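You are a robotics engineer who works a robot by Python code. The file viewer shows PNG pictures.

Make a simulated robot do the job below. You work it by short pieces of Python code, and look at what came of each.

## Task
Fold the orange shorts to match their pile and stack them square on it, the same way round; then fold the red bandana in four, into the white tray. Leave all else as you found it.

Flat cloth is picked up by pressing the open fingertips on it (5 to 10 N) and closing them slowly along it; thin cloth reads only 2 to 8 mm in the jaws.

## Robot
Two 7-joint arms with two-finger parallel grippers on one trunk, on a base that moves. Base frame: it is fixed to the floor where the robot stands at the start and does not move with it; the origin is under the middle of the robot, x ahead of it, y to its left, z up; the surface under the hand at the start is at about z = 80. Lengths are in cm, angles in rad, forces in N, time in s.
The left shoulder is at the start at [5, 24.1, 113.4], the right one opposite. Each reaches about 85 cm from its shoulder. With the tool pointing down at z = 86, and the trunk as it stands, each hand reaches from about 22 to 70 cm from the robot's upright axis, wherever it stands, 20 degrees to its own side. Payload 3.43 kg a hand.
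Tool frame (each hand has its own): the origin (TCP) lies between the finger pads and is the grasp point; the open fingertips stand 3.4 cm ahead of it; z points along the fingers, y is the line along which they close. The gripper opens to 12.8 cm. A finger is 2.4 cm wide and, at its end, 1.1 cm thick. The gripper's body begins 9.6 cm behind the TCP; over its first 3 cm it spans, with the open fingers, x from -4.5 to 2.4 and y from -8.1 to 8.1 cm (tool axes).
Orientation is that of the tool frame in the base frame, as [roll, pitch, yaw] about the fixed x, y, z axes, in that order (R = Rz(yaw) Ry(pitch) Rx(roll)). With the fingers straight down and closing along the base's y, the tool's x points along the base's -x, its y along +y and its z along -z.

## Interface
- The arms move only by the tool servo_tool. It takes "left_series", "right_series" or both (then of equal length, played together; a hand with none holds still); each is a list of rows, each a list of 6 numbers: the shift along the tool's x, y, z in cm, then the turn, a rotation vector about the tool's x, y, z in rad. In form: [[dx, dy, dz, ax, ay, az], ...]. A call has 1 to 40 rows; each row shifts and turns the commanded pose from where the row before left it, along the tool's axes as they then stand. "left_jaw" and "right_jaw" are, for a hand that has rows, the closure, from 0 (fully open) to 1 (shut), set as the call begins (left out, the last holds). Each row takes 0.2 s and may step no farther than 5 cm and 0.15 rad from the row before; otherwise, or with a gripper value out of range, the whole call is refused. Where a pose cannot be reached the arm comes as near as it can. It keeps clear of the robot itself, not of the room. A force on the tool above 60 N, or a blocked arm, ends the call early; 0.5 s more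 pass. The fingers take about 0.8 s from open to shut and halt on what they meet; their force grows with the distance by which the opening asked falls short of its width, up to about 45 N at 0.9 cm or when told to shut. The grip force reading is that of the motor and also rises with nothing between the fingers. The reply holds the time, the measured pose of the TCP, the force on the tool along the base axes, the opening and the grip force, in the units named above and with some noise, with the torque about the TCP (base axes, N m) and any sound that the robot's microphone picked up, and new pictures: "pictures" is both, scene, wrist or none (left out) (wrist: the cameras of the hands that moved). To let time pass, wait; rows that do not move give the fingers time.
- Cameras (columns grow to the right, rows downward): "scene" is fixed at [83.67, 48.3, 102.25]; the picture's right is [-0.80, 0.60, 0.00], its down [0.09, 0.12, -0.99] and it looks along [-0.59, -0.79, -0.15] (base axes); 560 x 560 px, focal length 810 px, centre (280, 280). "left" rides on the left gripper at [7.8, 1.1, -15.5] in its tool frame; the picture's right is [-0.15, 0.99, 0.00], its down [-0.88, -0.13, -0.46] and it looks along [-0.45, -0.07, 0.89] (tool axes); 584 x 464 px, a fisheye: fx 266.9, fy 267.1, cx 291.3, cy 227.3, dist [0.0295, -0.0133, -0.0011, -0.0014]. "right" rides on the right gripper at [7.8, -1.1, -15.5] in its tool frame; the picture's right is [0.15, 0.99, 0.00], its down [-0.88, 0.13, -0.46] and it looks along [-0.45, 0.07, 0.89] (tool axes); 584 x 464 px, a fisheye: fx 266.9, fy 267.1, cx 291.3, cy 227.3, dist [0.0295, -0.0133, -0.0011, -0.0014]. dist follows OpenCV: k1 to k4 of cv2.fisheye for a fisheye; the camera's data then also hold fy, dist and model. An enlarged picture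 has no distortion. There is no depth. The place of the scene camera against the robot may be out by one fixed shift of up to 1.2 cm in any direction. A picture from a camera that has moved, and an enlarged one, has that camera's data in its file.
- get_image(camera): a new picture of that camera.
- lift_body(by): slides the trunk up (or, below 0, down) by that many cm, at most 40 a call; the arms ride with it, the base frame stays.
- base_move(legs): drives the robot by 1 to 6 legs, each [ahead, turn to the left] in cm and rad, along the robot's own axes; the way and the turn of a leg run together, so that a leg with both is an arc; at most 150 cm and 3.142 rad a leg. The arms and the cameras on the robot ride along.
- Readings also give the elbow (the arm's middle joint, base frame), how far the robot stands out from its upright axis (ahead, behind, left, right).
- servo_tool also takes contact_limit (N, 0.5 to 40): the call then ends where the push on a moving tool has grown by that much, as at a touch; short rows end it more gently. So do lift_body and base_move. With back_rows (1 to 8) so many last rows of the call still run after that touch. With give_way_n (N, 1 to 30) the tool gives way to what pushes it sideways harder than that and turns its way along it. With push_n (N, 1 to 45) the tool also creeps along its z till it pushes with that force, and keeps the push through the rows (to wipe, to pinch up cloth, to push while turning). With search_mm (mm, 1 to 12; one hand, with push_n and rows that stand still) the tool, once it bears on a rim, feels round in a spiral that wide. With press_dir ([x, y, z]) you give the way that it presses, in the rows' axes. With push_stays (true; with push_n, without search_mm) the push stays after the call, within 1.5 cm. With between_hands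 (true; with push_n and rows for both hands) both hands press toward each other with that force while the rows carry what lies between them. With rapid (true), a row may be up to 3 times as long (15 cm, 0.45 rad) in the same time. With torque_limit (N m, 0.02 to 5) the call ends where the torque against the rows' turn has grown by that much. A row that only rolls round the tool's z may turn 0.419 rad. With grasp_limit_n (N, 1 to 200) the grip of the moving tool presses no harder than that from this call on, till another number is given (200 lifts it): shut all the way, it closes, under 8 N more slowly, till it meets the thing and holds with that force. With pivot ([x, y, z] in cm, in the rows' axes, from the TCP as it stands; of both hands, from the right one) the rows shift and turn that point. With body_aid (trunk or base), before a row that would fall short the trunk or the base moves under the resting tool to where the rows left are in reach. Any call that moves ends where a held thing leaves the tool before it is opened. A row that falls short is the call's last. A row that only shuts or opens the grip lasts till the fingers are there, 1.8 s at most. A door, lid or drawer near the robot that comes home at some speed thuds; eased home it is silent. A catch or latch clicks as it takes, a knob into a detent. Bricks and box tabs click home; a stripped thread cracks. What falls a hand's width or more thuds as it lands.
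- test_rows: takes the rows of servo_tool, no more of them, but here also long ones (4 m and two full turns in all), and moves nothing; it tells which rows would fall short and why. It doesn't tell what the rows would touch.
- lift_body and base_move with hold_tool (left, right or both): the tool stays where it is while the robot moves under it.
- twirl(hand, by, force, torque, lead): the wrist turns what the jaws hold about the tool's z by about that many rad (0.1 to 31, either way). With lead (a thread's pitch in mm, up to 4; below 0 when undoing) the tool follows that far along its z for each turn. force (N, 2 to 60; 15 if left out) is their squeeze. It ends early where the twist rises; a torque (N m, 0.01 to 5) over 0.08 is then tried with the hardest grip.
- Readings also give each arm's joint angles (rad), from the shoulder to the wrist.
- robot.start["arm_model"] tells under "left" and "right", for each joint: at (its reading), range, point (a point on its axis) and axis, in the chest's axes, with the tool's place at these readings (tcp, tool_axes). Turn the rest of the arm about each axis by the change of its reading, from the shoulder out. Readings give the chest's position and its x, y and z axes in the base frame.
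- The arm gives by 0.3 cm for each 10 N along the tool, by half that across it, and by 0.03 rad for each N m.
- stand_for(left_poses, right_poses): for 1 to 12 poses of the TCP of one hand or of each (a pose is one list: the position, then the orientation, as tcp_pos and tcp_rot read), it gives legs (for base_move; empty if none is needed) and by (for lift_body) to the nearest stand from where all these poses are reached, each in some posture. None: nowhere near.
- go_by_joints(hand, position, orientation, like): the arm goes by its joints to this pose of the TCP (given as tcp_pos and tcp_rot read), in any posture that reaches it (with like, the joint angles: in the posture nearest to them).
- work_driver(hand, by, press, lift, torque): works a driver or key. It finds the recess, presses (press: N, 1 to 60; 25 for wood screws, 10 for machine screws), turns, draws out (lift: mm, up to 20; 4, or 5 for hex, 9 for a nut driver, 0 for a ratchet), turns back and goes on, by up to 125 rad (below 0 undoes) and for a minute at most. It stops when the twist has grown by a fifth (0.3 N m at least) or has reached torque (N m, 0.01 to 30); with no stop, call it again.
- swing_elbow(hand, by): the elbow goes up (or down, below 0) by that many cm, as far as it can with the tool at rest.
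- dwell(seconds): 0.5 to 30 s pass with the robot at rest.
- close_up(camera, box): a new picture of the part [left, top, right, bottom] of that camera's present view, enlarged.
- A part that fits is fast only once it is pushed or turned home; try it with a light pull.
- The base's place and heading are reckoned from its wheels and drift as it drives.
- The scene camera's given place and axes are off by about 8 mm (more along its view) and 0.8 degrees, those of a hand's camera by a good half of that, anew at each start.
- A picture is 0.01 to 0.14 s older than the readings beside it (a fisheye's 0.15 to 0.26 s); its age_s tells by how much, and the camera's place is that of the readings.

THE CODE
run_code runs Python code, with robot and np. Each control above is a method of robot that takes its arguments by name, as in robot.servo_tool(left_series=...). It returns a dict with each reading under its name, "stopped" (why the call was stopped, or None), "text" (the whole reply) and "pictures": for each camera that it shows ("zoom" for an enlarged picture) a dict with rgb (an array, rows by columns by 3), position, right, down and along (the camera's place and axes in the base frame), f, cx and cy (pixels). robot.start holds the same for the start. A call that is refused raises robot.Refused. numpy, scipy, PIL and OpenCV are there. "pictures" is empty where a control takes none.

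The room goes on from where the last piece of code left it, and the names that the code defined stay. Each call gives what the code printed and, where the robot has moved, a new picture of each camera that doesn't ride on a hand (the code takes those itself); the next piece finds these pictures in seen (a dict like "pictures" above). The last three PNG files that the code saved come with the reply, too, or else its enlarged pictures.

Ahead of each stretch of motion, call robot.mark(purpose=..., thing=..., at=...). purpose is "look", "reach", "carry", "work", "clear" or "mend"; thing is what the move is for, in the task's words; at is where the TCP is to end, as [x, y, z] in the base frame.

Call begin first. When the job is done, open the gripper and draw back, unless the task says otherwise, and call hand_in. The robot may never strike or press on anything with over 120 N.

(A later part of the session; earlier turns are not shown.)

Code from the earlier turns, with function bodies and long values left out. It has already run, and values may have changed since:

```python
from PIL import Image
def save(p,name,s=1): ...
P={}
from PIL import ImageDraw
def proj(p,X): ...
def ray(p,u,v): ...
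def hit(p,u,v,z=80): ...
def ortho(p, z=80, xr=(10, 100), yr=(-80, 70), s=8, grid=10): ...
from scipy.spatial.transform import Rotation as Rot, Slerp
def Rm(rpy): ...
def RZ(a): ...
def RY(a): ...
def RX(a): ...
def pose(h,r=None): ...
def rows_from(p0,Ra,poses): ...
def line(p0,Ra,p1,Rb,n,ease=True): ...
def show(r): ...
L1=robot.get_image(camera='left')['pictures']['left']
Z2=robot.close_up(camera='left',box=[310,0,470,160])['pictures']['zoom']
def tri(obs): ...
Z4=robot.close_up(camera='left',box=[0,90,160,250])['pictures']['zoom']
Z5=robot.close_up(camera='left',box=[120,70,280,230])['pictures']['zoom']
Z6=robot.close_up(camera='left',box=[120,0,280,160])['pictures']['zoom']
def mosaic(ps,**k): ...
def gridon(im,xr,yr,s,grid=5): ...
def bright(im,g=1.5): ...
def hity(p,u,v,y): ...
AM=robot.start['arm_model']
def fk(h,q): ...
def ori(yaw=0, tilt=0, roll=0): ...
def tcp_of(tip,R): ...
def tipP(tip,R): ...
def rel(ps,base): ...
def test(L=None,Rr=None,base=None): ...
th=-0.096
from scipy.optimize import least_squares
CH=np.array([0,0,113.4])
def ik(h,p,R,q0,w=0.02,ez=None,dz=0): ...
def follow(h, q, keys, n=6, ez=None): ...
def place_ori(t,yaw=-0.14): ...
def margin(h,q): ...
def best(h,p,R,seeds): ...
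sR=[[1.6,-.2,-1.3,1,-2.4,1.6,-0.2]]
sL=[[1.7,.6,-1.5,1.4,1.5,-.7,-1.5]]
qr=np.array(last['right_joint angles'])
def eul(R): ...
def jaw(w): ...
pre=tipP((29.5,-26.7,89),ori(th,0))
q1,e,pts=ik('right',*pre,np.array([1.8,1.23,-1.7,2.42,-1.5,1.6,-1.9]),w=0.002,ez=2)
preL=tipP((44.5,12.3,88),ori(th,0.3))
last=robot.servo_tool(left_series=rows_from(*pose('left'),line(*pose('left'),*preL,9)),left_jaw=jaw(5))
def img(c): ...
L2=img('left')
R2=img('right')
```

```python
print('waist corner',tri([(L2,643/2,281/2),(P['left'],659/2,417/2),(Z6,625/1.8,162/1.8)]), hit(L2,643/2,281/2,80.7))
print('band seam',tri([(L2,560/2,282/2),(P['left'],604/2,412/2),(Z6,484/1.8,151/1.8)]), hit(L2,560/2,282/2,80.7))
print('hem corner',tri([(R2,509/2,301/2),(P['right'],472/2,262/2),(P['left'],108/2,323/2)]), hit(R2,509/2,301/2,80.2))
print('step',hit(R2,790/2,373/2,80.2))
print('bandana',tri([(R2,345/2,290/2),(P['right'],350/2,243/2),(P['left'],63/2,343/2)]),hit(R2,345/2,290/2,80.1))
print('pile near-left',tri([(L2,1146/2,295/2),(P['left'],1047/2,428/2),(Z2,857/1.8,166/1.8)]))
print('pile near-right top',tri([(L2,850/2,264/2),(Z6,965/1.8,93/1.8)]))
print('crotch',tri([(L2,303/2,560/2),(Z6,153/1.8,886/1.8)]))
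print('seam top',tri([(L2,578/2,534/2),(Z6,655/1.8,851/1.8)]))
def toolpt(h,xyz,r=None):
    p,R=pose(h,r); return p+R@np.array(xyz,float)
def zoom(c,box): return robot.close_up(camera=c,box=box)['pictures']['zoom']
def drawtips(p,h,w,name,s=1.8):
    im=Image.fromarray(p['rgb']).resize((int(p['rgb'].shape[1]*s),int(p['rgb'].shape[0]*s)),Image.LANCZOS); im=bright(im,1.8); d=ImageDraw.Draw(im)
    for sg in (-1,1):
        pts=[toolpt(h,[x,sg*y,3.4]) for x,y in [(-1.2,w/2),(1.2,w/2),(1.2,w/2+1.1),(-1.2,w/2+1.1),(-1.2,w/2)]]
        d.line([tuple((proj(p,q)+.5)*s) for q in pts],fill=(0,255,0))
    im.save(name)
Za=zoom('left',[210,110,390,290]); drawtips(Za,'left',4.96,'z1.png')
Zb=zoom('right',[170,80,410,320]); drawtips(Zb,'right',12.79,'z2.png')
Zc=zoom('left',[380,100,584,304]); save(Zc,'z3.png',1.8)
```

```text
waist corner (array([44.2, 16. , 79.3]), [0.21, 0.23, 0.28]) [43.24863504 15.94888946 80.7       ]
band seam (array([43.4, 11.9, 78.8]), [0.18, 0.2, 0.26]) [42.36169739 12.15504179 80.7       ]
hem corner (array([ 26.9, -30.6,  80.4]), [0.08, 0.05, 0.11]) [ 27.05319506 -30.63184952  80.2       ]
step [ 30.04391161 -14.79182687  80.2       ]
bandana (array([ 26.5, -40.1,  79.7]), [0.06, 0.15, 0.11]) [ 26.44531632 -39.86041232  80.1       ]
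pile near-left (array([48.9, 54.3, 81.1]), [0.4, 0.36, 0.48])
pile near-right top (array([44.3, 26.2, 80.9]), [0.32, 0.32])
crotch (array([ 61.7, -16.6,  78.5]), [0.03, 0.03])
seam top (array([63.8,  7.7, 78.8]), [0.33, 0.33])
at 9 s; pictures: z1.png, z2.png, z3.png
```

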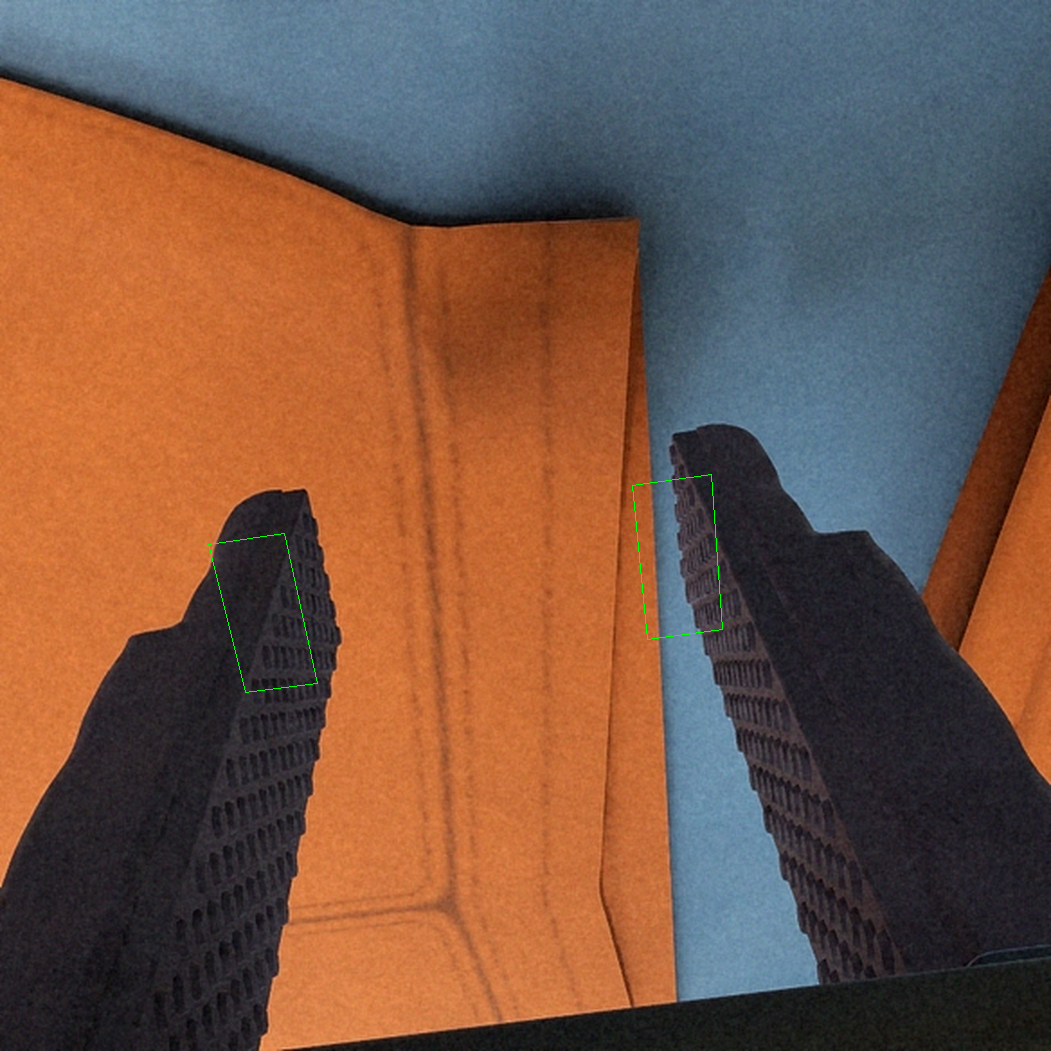

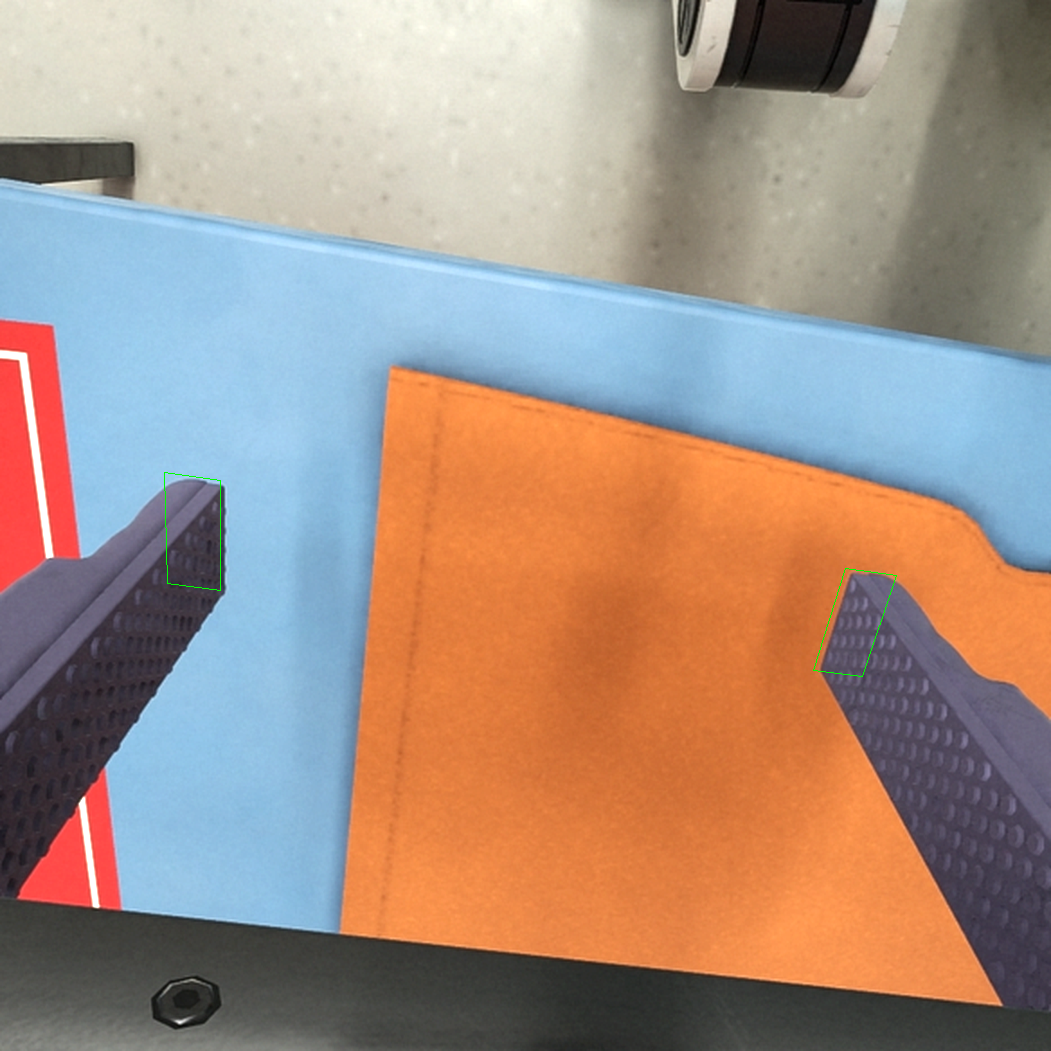

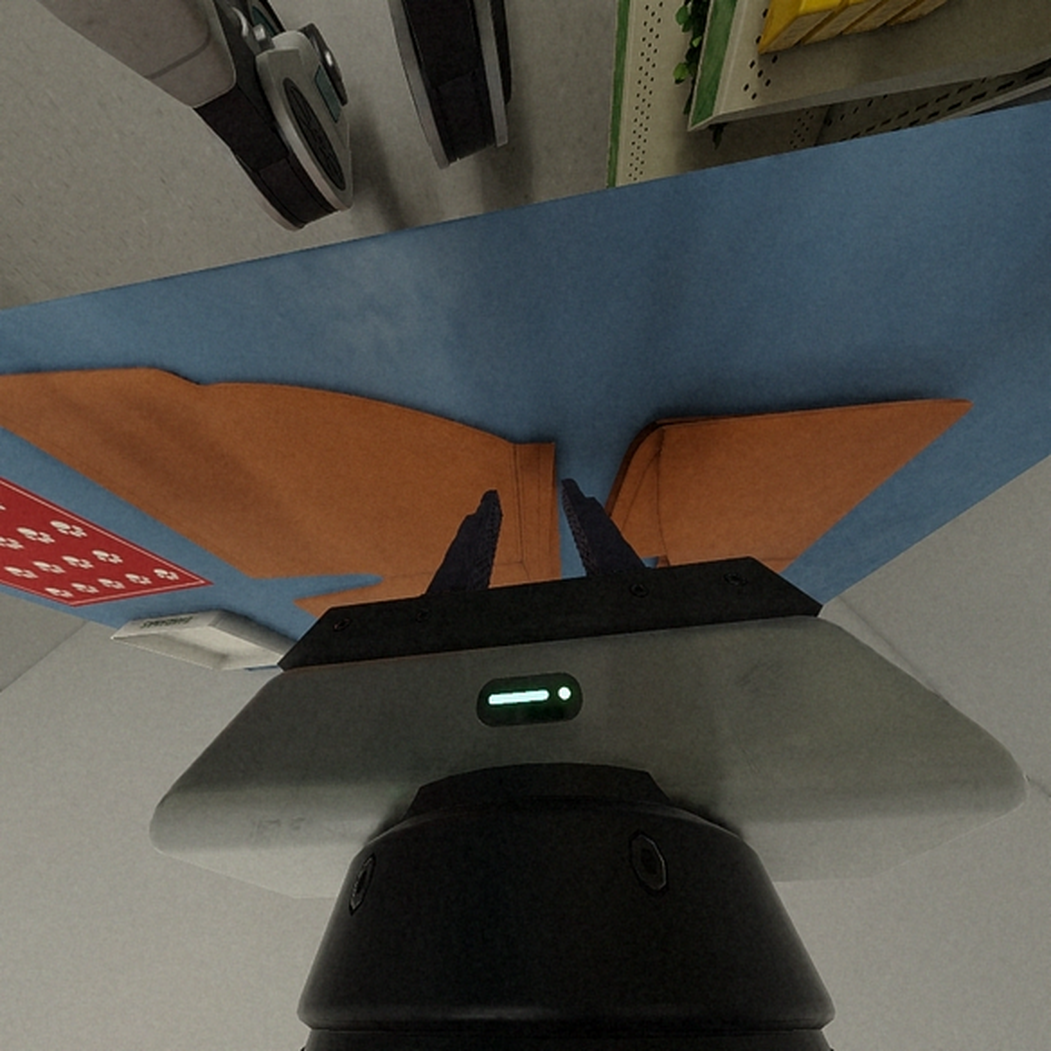

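```python
def adj(p,x):
    q=dict(p); B=np.array([p['right'],p['down'],p['along']]).T
    u,_,vt=np.linalg.svd(B); B=u@vt
    q['position']=p['position']+B@x[:3]; B2=B@Rot.from_rotvec(x[3:6]).as_matrix()
    q['right'],q['down'],q['along']=B2.T; return q
def px(u,v,s): return np.array([u/s-.5,v/s-.5])
S0=P['scene'];L0=P['left'];R0i=P['right']
r0=robot.start
fixed=[]
for cam,p,r,w,obs,s in [('left',Za,last,4.96,[((1.2,-1),(305,490)),((1.2,1),(673,435)),((-1.2,-1),(340,640))],1.8),
   ('left',L0,r0,12.79,[((1.2,-1),(423,395)),((1.2,1),(762,345)),((-1.2,-1),(437,447)),((-1.2,1),(762,400))],2),
   ('right',Zb,last,12.79,[((1.2,-1),(222,484)),((-1.2,-1),(225,591)),((1.2,1),(852,573)),((-1.2,1),(821,671))],1.8)]:
    for (x,sg),uv in obs: fixed.append((cam,p,toolpt(cam,[x,sg*w/2,3.4],r),px(*uv,s)))
feat={'band':[('left',L2,px(560,282,2)),('left',L0,px(604,412,2)),('left',Z6,px(484,151,1.8)),('left',Za,px(411,226,1.8)),('right',R2,px(1019,552,2)),('right',R0i,px(913,523,2))],
'V':[('left',Za,px(455,908,1.8)),('left',Z6,px(655,851,1.8)),('scene',S0,px(158,524,1))],
'crotch':[('left',L2,px(303,560,2)),('left',Z6,px(153,886,1.8)),('scene',S0,px(55,419,1))],
'hem':[('right',R2,px(509,301,2)),('right',R0i,px(472,262,2)),('left',L0,px(108,323,2)),('right',Zb,px(391,366,1.8)),('scene',S0,px(264,329,1))],
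'b1':[('right',R2,px(345,290,2)),('right',R0i,px(350,243,2)),('left',L0,px(63,343,2)),('scene',S0,px(231,322,1))],
'b2':[('left',L0,px(157,570,2)),('left',L2,px(95,546,2)),('left',L1,px(32,299,2)),('scene',S0,px(21,349,1)),('right',R0i,px(347,548,2))],
'b3':[('right',R2,px(48,302,2)),('right',R0i,px(94,233,2)),('scene',S0,px(144,291,1))],
'b4':[('right',R2,px(129,589,2)),('right',R0i,px(129,492,2)),('left',L0,px(45,564,2))],
'pileNL':[('left',L2,px(1146,295,2)),('left',L0,px(1047,428,2)),('left',Z2,px(857,166,1.8)),('right',R0i,px(1098,577,2))],
'pileNR':[('left',L2,px(850,264,2)),('left',Z6,px(965,93,1.8)),('right',R2,px(1104,563,2))],
'ihem':[('left',L2,px(130,541,2)),('left',L1,px(65,283,2)),('scene',S0,px(40,361,1))],
'ihem2':[('left',L2,px(181,585,2)),('left',L1,px(92,329,2))],
}
names=list(feat); X0=[tri([(p,*uv) for c,p,uv in feat[n]])[0] for n in names]
ci={'left':0,'right':6,'scene':12}
def res(x):
    e=[]
    for c,p,X,uv in fixed: e+=list((proj(adj(p,x[ci[c]:ci[c]+6]),X)-uv)/p['f']/0.003)
    for i,n in enumerate(names):
        X=x[18+3*i:21+3*i]
        for c,p,uv in feat[n]: e+=list((proj(adj(p,x[ci[c]:ci[c]+6]),X)-uv)/p['f']/0.003)
    zs=[x[20+3*names.index(n)] for n in ('b1','b2','b3','b4')]; e+=list((np.array(zs)-np.mean(zs))/0.05)
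    for c,s in (('left',.5),('right',.5),('scene',1)): e+=list(x[ci[c]:ci[c]+3]/s)+list(x[ci[c]+3:ci[c]+6]/(0.016*s))
    return np.array(e)
s=least_squares(res,np.concatenate([np.zeros(18),np.ravel(X0)]),loss='soft_l1')
CAL={c:s.x[i:i+6] for c,i in ci.items()}
print({c:v.round(3) for c,v in CAL.items()}, np.sqrt(np.mean(s.fun**2)), np.abs(s.fun).max())
for i,n in enumerate(names): print(n,s.x[18+3*i:21+3*i].round(1))
```

```text
{'left': array([-0.291,  1.066,  0.588,  0.023, -0.006,  0.007]), 'right': array([-0.044, -0.08 ,  0.124, -0.   , -0.003,  0.002]), 'scene': array([-1.359,  0.917, -2.734, -0.003,  0.008, -0.007])} 1.0298148029798866 2.912488818298893
band [43.5 11.5 79.6]
V [63.6  7.2 78.9]
crotch [ 61.1 -16.3  78.9]
hem [ 26.9 -30.8  80.5]
b1 [ 26.4 -40.4  79.4]
b2 [ 54.  -41.9  79.4]
b3 [ 24.8 -68.6  79.4]
b4 [ 52.6 -69.8  79.4]
pileNL [49.6 54.1 80.7]
pileNR [44.6 25.7 81.2]
ihem [ 54.8 -35.9  78.7]
ihem2 [ 62.8 -36.5  78.1]
at 9 s; pictures: none, as the robot has not moved
```

```python
def cimg(c):
    p=img(c); return adj(p,CAL[c])
def czoom(c,box): return adj(zoom(c,box),CAL[c])
def move(L=None,Rr=None,n=6,**kw):
    global last
    if L is not None: kw['left_series']=rows_from(*pose('left'),L if isinstance(L,list) else line(*pose('left'),*L,n))
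    if Rr is not None: kw['right_series']=rows_from(*pose('right'),Rr if isinstance(Rr,list) else line(*pose('right'),*Rr,n))
    last=robot.servo_tool(**kw); show(last); return last
gL=tipP((45.4,11.8,82.0),ori(-0.14,0.3)); gR=tipP((28.8,-26.9,81.6),ori(-0.14,0))
robot.mark(purpose='reach',thing='orange shorts, near waist and hem corners',at=gL[0].tolist())
move(gL,gR,n=5,right_jaw=jaw(5))
def tipview(h,w,name,z=80):
    p=czoom(h,[200,100,400,300]); im=bright(Image.fromarray(p['rgb']).resize((1051,1051),Image.LANCZOS),1.8 if h=='left' else 1.2); d=ImageDraw.Draw(im)
    for sg in (-1,1):
        pts=[toolpt(h,[x,sg*y,3.4]) for x,y in [(-1.2,w/2),(1.2,w/2),(1.2,w/2+1.1),(-1.2,w/2+1.1),(-1.2,w/2)]]
        d.line([tuple((proj(p,q)+.5)*1.8) for q in pts],fill=(0,255,0))
        d.line([tuple((proj(p,[q[0],q[1],z])+.5)*1.8) for q in pts],fill=(0,255,255))
    im.save(name); return p
Za2=tipview('left',5,'z1.png');Zb2=tipview('right',5,'z2.png')
```

```text
t 10.2 stopped None
left [44.41, 11.88, 85.25] [3.136, 0.295, 2.997] F [-0.4, -0.2, 1.1] w 4.96 g 0.0 el [30.4, 41.8, 110.8]
right [28.74, -26.88, 84.98] [-3.138, -0.002, 3.002] F [0.7, 0.8, 2.0] w 5.05 g 0.1 el [15.31, -53.4, 112.7]
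chest [-0.01, -0.0, 113.52] base [-0.14, 0.01, 0.003]
at 10 s; pictures: scene, z1.png, z2.png
```

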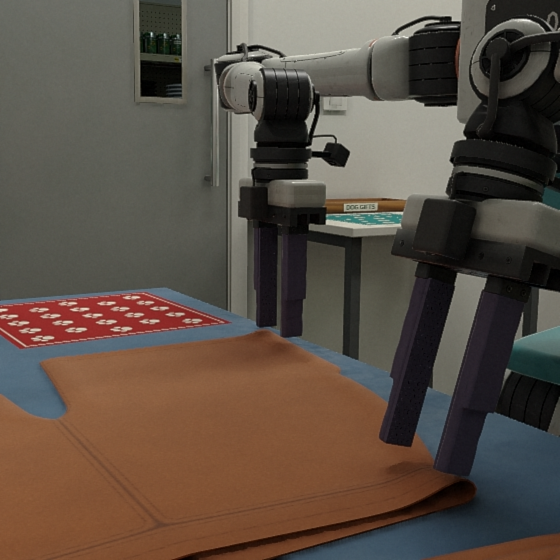

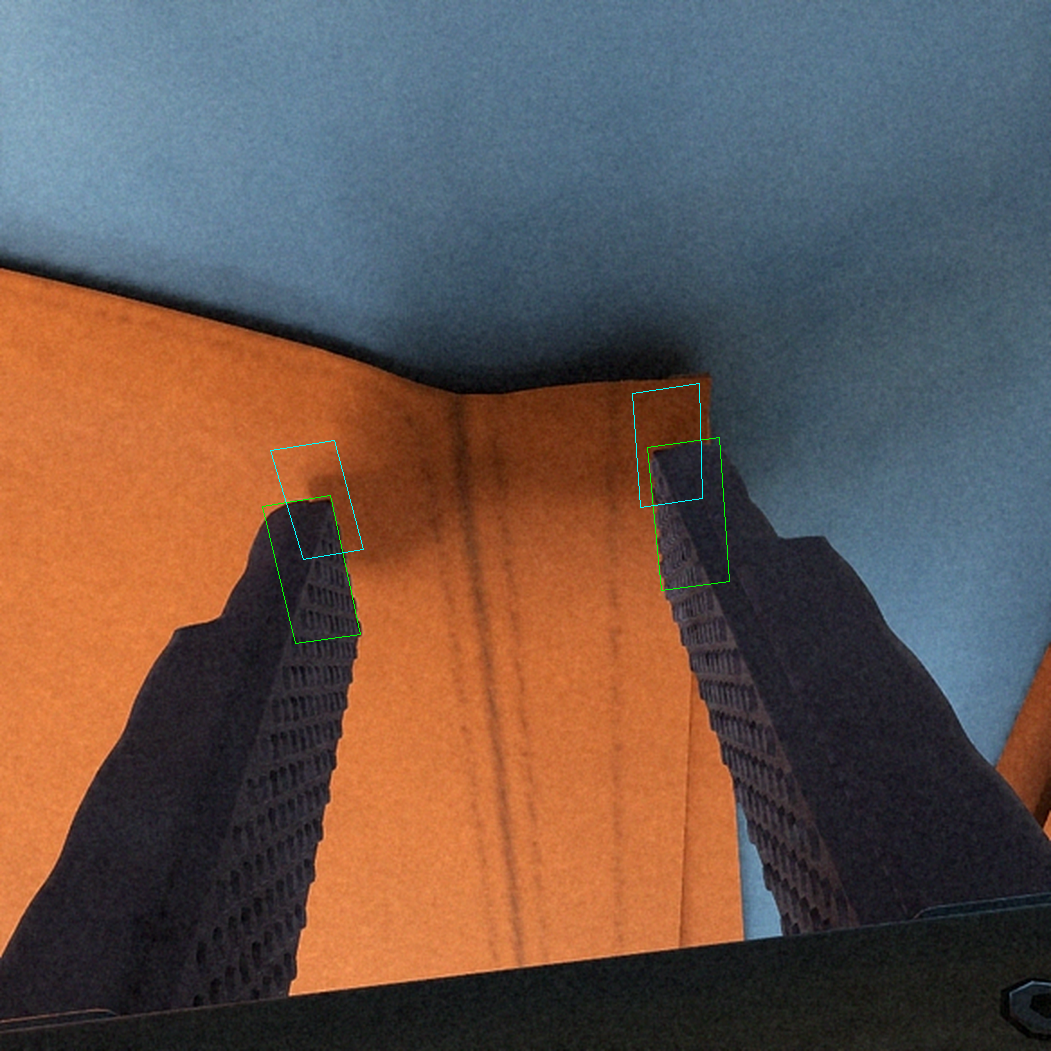

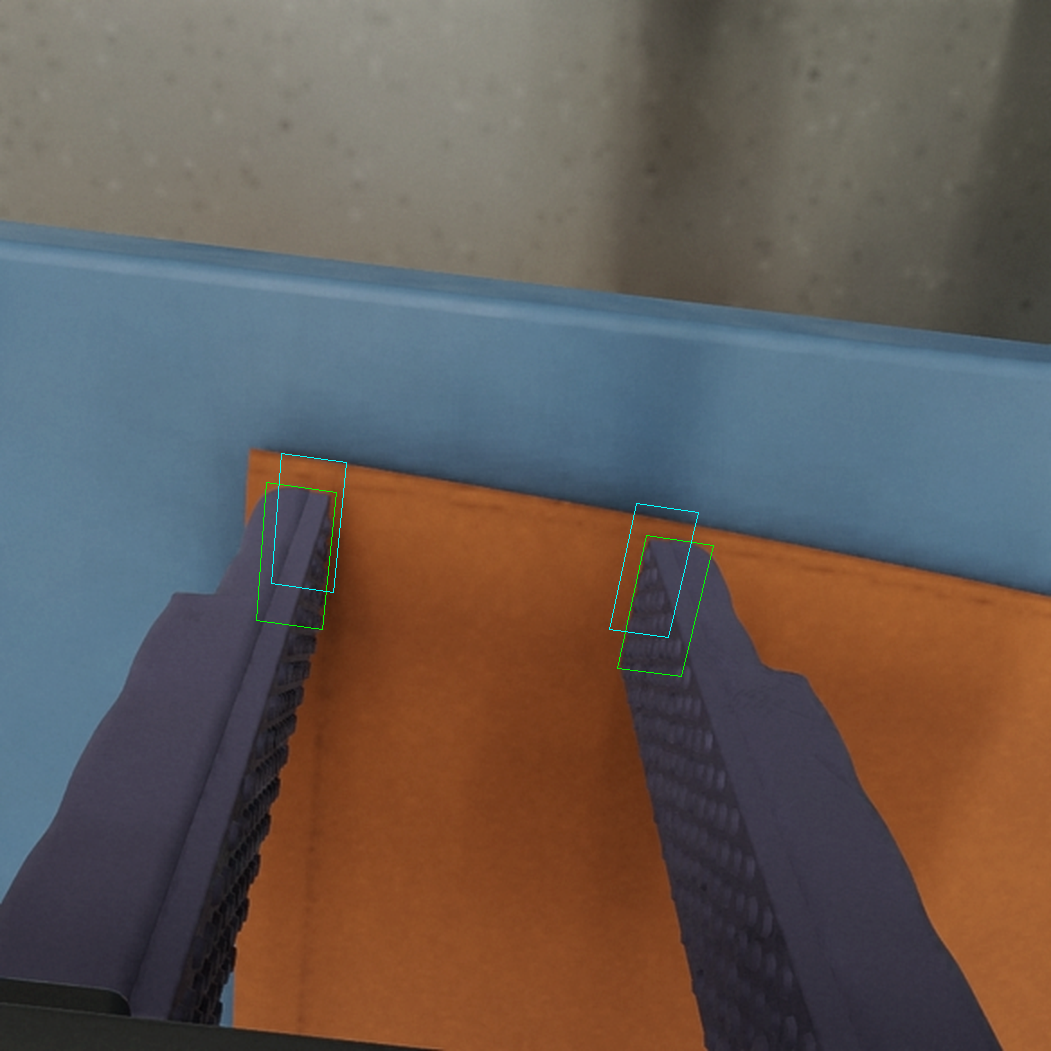

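```python
Z6r=[0,0,0,0,0,0]
last=robot.servo_tool(left_series=[[0,-0.15,0.4,0,0,0],[0,-0.1,0.3,0,0,0]]+[Z6r]*5,right_series=[[-0.2,0.1,0.3,0,0,0],[-0.1,0,0.2,0,0,0]]+[Z6r]*5,push_n=7); print(last['text'])
print(toolpt('left',[1.2,0,3.4]),toolpt('right',[0,0,3.4]))
```

```text
time: 11.9
left_tcp_pos: [44.69, 11.58, 84.08]
left_tcp_rot: [3.135, 0.295, 2.997]
left_ft_force: [-0.1, -0.2, 1.4]
left_mean force: [-0.4, 0.07, 1.28]
left_moment: [0.24, -0.1, 0.17]
left_gripper_width: 4.96
left_grasp_force: 0.0
left_joint angles: [1.449, 0.653, -1.665, 2.032, 1.122, -1.381, 1.29]
left_elbow: [30.6, 41.4, 110.2]
right_tcp_pos: [29.08, -26.83, 84.07]
right_tcp_rot: [-3.138, -0.002, 3.002]
right_ft_force: [1.2, 1.3, 3.5]
right_mean force: [0.65, 0.94, 2.38]
right_moment: [-0.03, 0.22, 0.0]
right_gripper_width: 5.05
right_grasp_force: 0.1
right_joint angles: [1.497, 1.281, -1.749, 2.431, -1.773, 1.429, -1.833]
right_elbow: [15.7, -53.3, 112.4]
left joints allow a turn about the tool's z of: [4.538, -2.269]
right joints allow a turn about the tool's z of: [4.712, -1.047]
trunk travel left (down, up): [-30.5, 9.6]
robot x, y, heading: [-0.14, 0.01, 0.003]
stands out: [47.0, 28.0, 47.0, 59.0]
chest position: [-0.0, -0.0, 113.51]
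chest axes: [[1.0, 0.0, 0.0], [0.0, 1.0, 0.0], [0.0, 0.0, 1.0]]
[44.53522737 11.62518749 80.47805559] [ 29.0715666  -26.84115003  80.67002874]
at 12 s; pictures: scene
```

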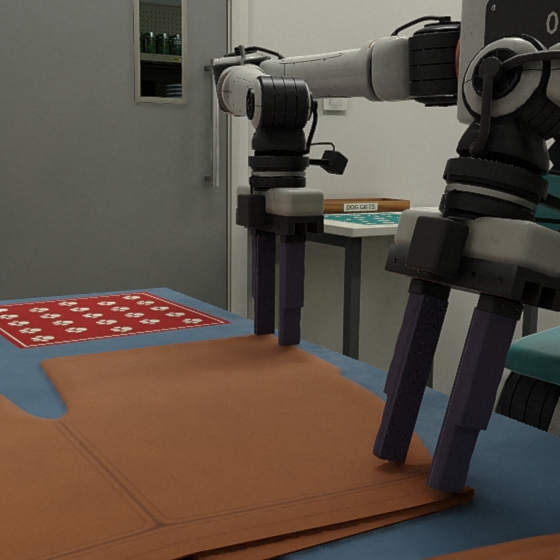

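```python
last=robot.servo_tool(left_series=[[0,0,0.25,0,0,0],[0,0,0.15,0,0,0]]+[Z6r]*6,right_series=[[0,0,0.25,0,0,0],[0,0,0.15,0,0,0]]+[Z6r]*6,push_n=7); show(last)
print(last['left_mean force'],last['right_mean force'])
print(toolpt('left',[1.2,0,3.4]),toolpt('right',[0,0,3.4]))
```

```text
t 13.7 stopped None
left [44.89, 11.54, 83.79] [3.133, 0.298, 2.997] F [-1.4, -0.4, 6.7] w 4.96 g 0.5 el [30.7, 41.2, 110.0]
right [29.08, -26.82, 83.62] [-3.136, 0.002, 3.002] F [0.3, 0.1, 5.7] w 5.05 g 0.3 el [15.8, -53.2, 112.2]
chest [-0.07, 0.02, 113.52] base [-0.14, 0.01, 0.003]
[-1.3, -0.55, 6.3] [0.53, -0.06, 4.95]
[44.74688592 11.59036141 80.18764215] [ 29.08408801 -26.8397761   80.22005997]
at 14 s; pictures: scene
```

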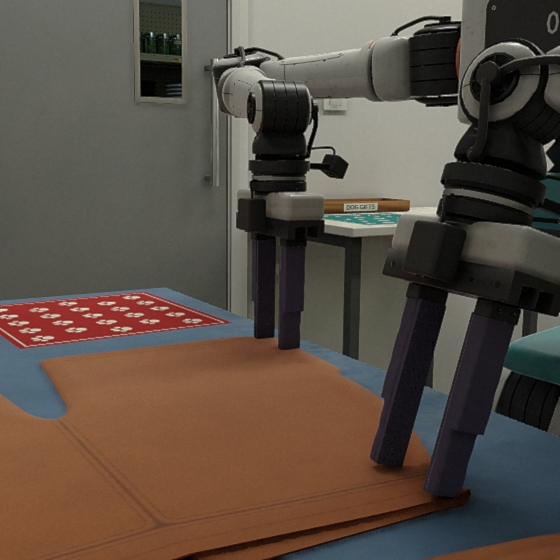

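```python
last=robot.servo_tool(left_series=[Z6r]*8,right_series=[Z6r]*8,push_n=8,left_jaw=1,right_jaw=1,grasp_limit_n=30); show(last)
Za2=tipview('left',last['left_gripper_width'],'z1.png');Zb2=tipview('right',last['right_gripper_width'],'z2.png')
save(zoom('scene',[340,380,520,560]),'z3.png',1.5)
```

```text
t 17.5 stopped None
left [44.91, 11.34, 83.81] [-3.131, 0.302, 2.997] F [-1.2, -5.0, 8.3] w 0.46 g 28.1 el [30.5, 41.5, 109.9]
right [29.17, -26.69, 83.6] [3.138, 0.009, 3.005] F [3.5, 2.9, 7.4] w 0.46 g 28.9 el [15.7, -53.2, 112.2]
chest [-0.08, 0.0, 113.52] base [-0.14, 0.01, 0.003]
at 19 s; pictures: scene, z1.png, z2.png, z3.png
```

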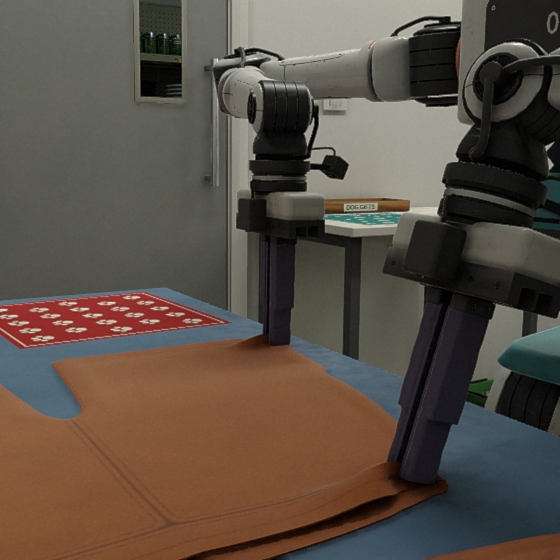

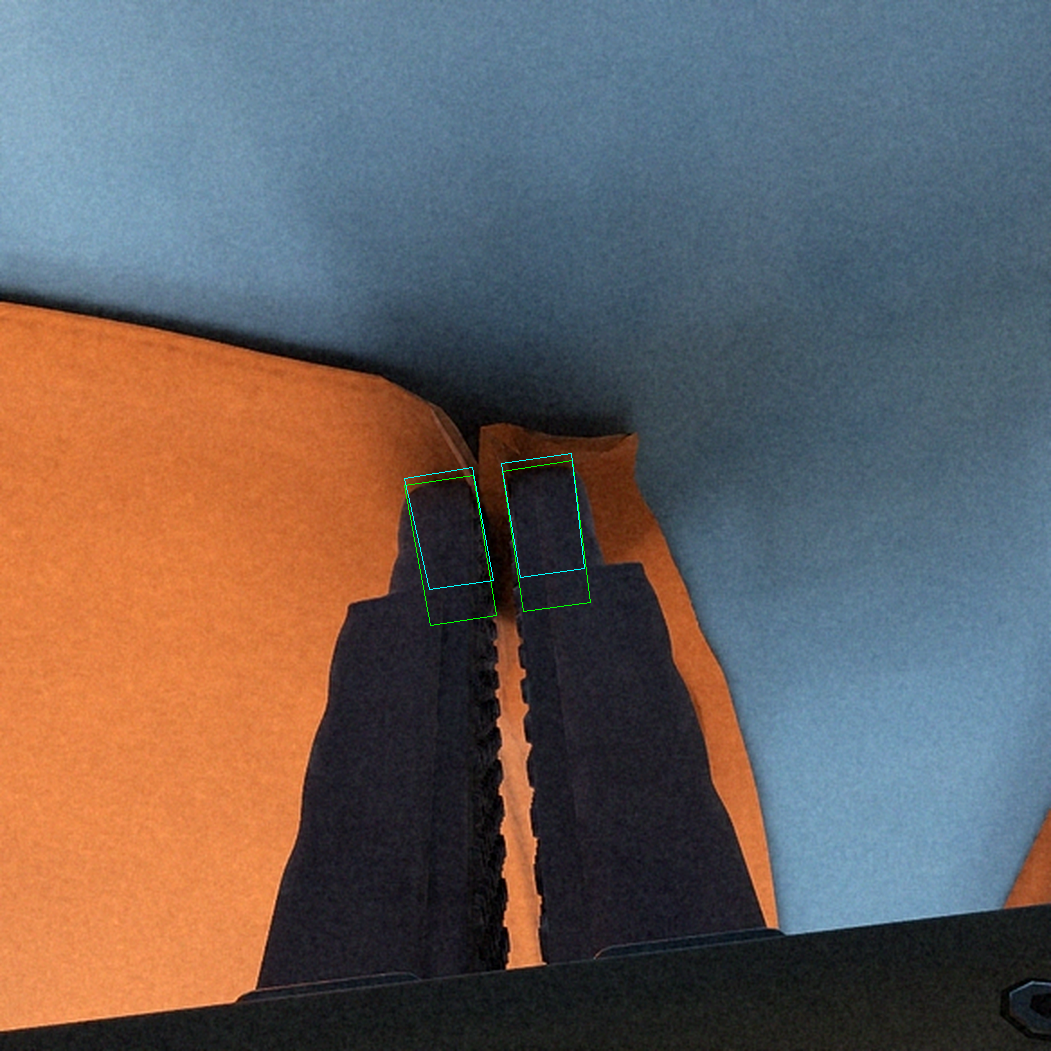

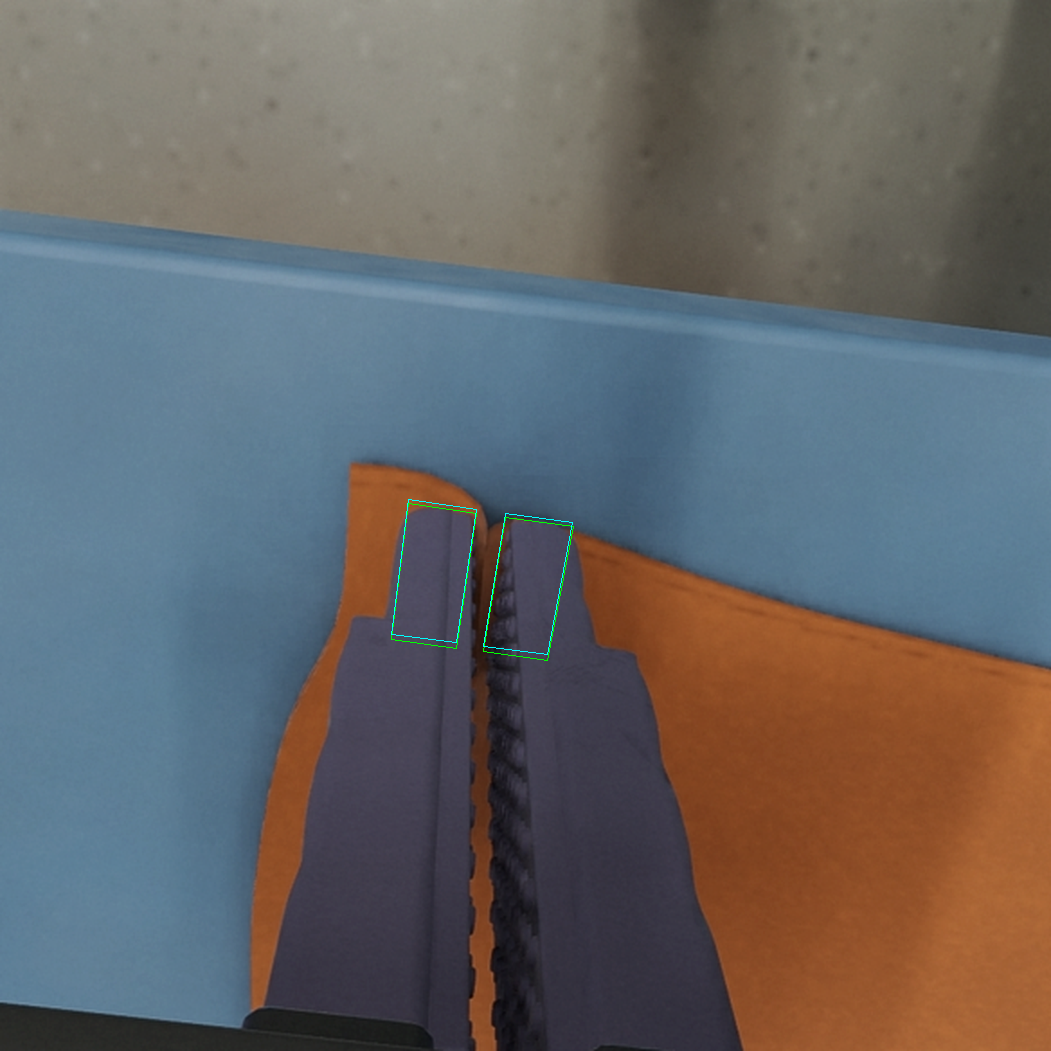

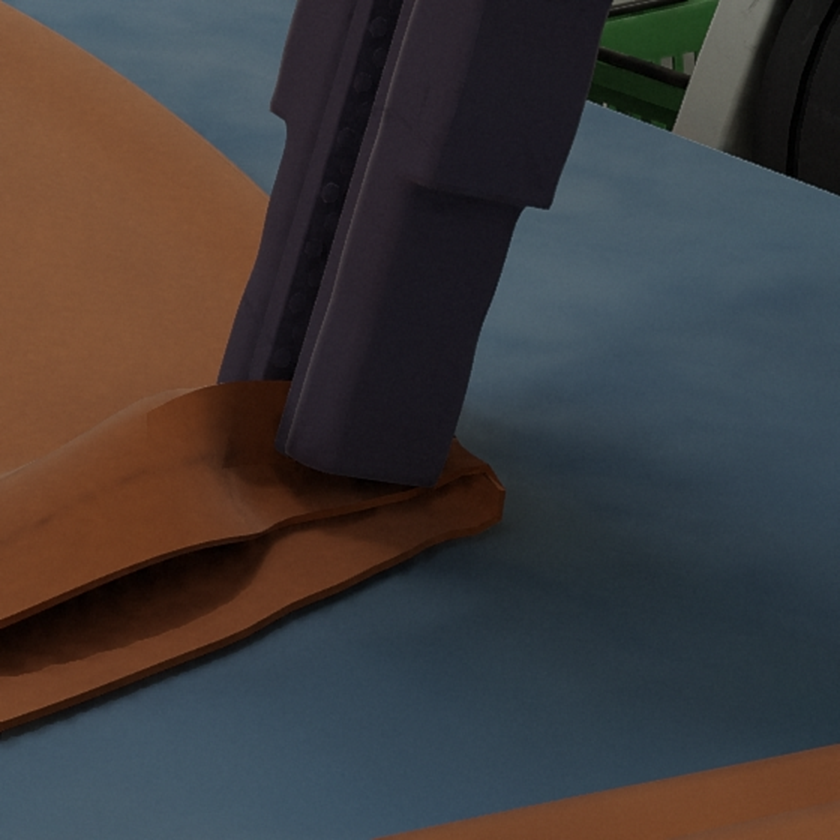

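```python
zprior={'b1':(80.1,.05),'b2':(80.1,.05),'b3':(80.1,.05),'b4':(80.1,.05),'V':(80.5,.2),'crotch':(80.3,.2),'hem':(80.4,.3),'ihem':(80.4,.3),'ihem2':(80.4,.3),'band':(80.7,.3)}
def res2(x):
    e=list(res(x))
    for n,(z,sg) in zprior.items(): e.append((x[20+3*names.index(n)]-z)/sg)
    return np.array(e)
s2=least_squares(res2,s.x,loss='soft_l1')
CAL={c:s2.x[i:i+6] for c,i in ci.items()}
print({c:v.round(3) for c,v in CAL.items()}, np.sqrt(np.mean(s2.fun**2)), np.abs(s2.fun).max())
for i,n in enumerate(names):
    X=s2.x[18+3*i:21+3*i]; print(n,X.round(1),[(c[0],(proj(adj(p,CAL[c]),X)-uv).round(1).tolist()) for c,p,uv in feat[n]])
Sn=cimg('scene')
print('V now',hit(Sn,168,523,80.5),'crotch now',hit(Sn,72,417,80.3))
k=dict(xr=(20,100),yr=(-45,25),s=13)
gridon(bright(mosaic([adj(p,CAL['left']) for p in [L0,L1,Z4,Z5,Z6]],z=80.5,**k)),**k).save('m1.png')
gridon(bright(mosaic([Sn],z=80.5,**k)),**k).save('m2.png')
```

```text
{'left': array([-0.156,  1.109,  0.449,  0.023, -0.011,  0.004]), 'right': array([-0.081, -0.137,  0.069, -0.003, -0.002, -0.   ]), 'scene': array([-0.812,  0.12 , -0.507, -0.007,  0.004, -0.001])} 1.286713343751008 6.356598973765833
band [43.3 11.5 79.9] [('l', [0.4, 1.1]), ('l', [0.7, 1.1]), ('l', [-0.0, -2.3]), ('l', [-1.1, 1.3]), ('r', [-0.3, -0.6]), ('r', [-0.2, -0.9])]
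V [63.   7.4 80.3] [('l', [0.1, 14.9]), ('l', [0.1, -1.8]), ('s', [-0.3, 0.1])]
crotch [ 60.4 -15.5  80.1] [('l', [0.8, 3.6]), ('l', [-0.7, -4.0]), ('s', [-2.1, -0.1])]
hem [ 26.9 -30.7  80.8] [('r', [-0.3, -0.2]), ('r', [0.3, -0.1]), ('l', [1.6, 0.8]), ('r', [-0.4, -0.0]), ('s', [4.4, -0.3])]
b1 [ 26.3 -40.1  80.1] [('r', [-0.6, -0.3]), ('r', [0.3, 0.6]), ('l', [1.7, -0.4]), ('s', [-0.8, -0.7])]
b2 [ 53.6 -41.6  80.1] [('l', [-1.0, 0.0]), ('l', [0.1, 2.1]), ('l', [0.5, -1.9]), ('s', [2.3, -0.6]), ('r', [-0.2, 0.4])]
b3 [ 24.9 -67.6  80.1] [('r', [-0.9, -0.2]), ('r', [1.2, 0.1]), ('s', [-1.2, 1.0])]
b4 [ 52.3 -69.   80.1] [('r', [-0.3, -0.4]), ('r', [0.1, 0.1]), ('l', [1.3, 0.1])]
pileNL [49.6 54.  80.6] [('l', [-0.6, -0.3]), ('l', [0.9, -0.4]), ('l', [-0.3, 0.1]), ('r', [0.9, 1.8])]
pileNR [44.5 25.6 81.4] [('l', [-0.4, 0.5]), ('l', [0.6, -0.4]), ('r', [-0.0, -0.1])]
ihem [ 54.3 -34.7  80. ] [('l', [0.3, 2.9]), ('l', [-2.3, -1.1]), ('s', [0.0, 1.0])]
ihem2 [ 61.8 -34.6  80. ] [('l', [-0.4, 3.3]), ('l', [0.3, -0.7])]
V now [62.65658568  8.15103596 80.5       ] crotch now [ 59.18718335 -14.33734765  80.3       ]
at 22 s; pictures: m1.png, m2.png
```

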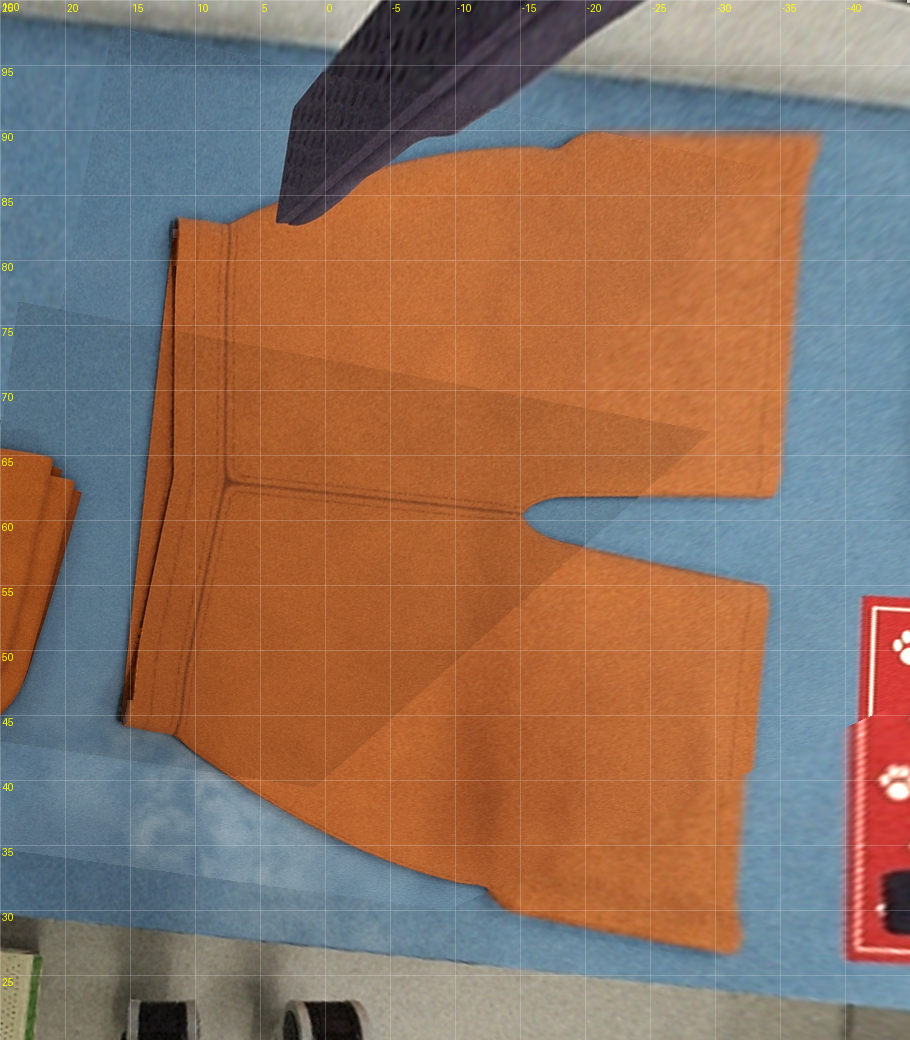

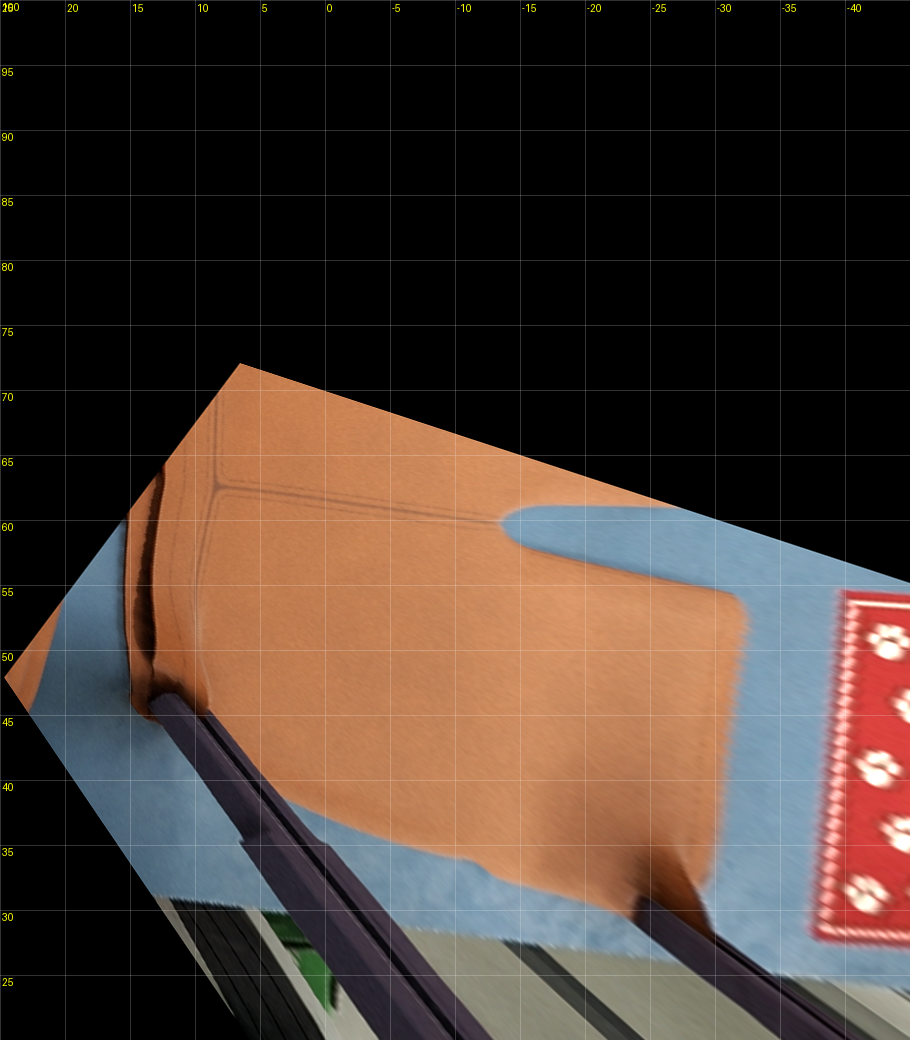

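```python
def tipnow(h): return toolpt(h,[0,0,3.4])
def slerp(Ra,Rb,t): return Slerp([0,1],Rot.from_matrix([Ra,Rb]))(float(np.clip(t,0,1))).as_matrix()
def ease(t): return 0.4*t+0.6*(0.5-0.5*np.cos(np.pi*t))
fdir=np.array([0.993,-0.118,0]); adir=np.array([0.118,0.993,0]); UP=np.array([0,0,1.])
tL0,tR0=tipnow('left'),tipnow('right'); RL0,RR0=pose('left')[1],pose('right')[1]
n=12; PL=[];PR=[]
for i in range(1,n+1):
    t=ease(i/n); up=min(1,t*3)
    PL.append(tipP(tL0+fdir*11*t**1.3-adir*(1.6*up+0.6*t)+UP*12*np.sin(t*1.05)/np.sin(1.05),slerp(RL0,ori(-0.12,0.25),t)))
    PR.append(tipP(tR0+fdir*23*t**1.3+adir*(1.3*up-0.6*t)+UP*22.5*np.sin(t*1.2)/np.sin(1.2),slerp(RR0,ori(-0.12,0.2),t)))
print([round(float(np.linalg.norm((a[0]+3.4*a[1][:,2])-(b[0]+3.4*b[1][:,2]))),1) for a,b in zip(PL,PR)])
print(test(PL,PR))
robot.mark(purpose='work',thing='orange shorts, fold near leg onto far leg',at=PR[-1][0].tolist())
move(PL,PR)
save(img('left'),'l.png',1.5); save(img('right'),'r.png',1.5)
```

```text
[40.9, 40.3, 39.5, 38.5, 38.0, 37.9, 37.9, 37.9, 37.9, 37.9, 38.0, 38.0]
every row is in reach
t 27.3 stopped None
left [55.82, 7.91, 95.44] [3.128, 0.25, 3.023] F [-2.1, 0.3, 0.1] w 0.45 g 27.8 el [34.4, 33.8, 115.6]
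right [51.56, -28.75, 105.51] [-3.138, 0.19, 3.019] F [0.9, 0.7, -0.3] w 0.43 g 27.3 el [25.4, -46.7, 119.4]
chest [-0.01, -0.01, 113.26] base [-0.14, 0.01, 0.003]
at 28 s; pictures: scene, l.png, r.png
```

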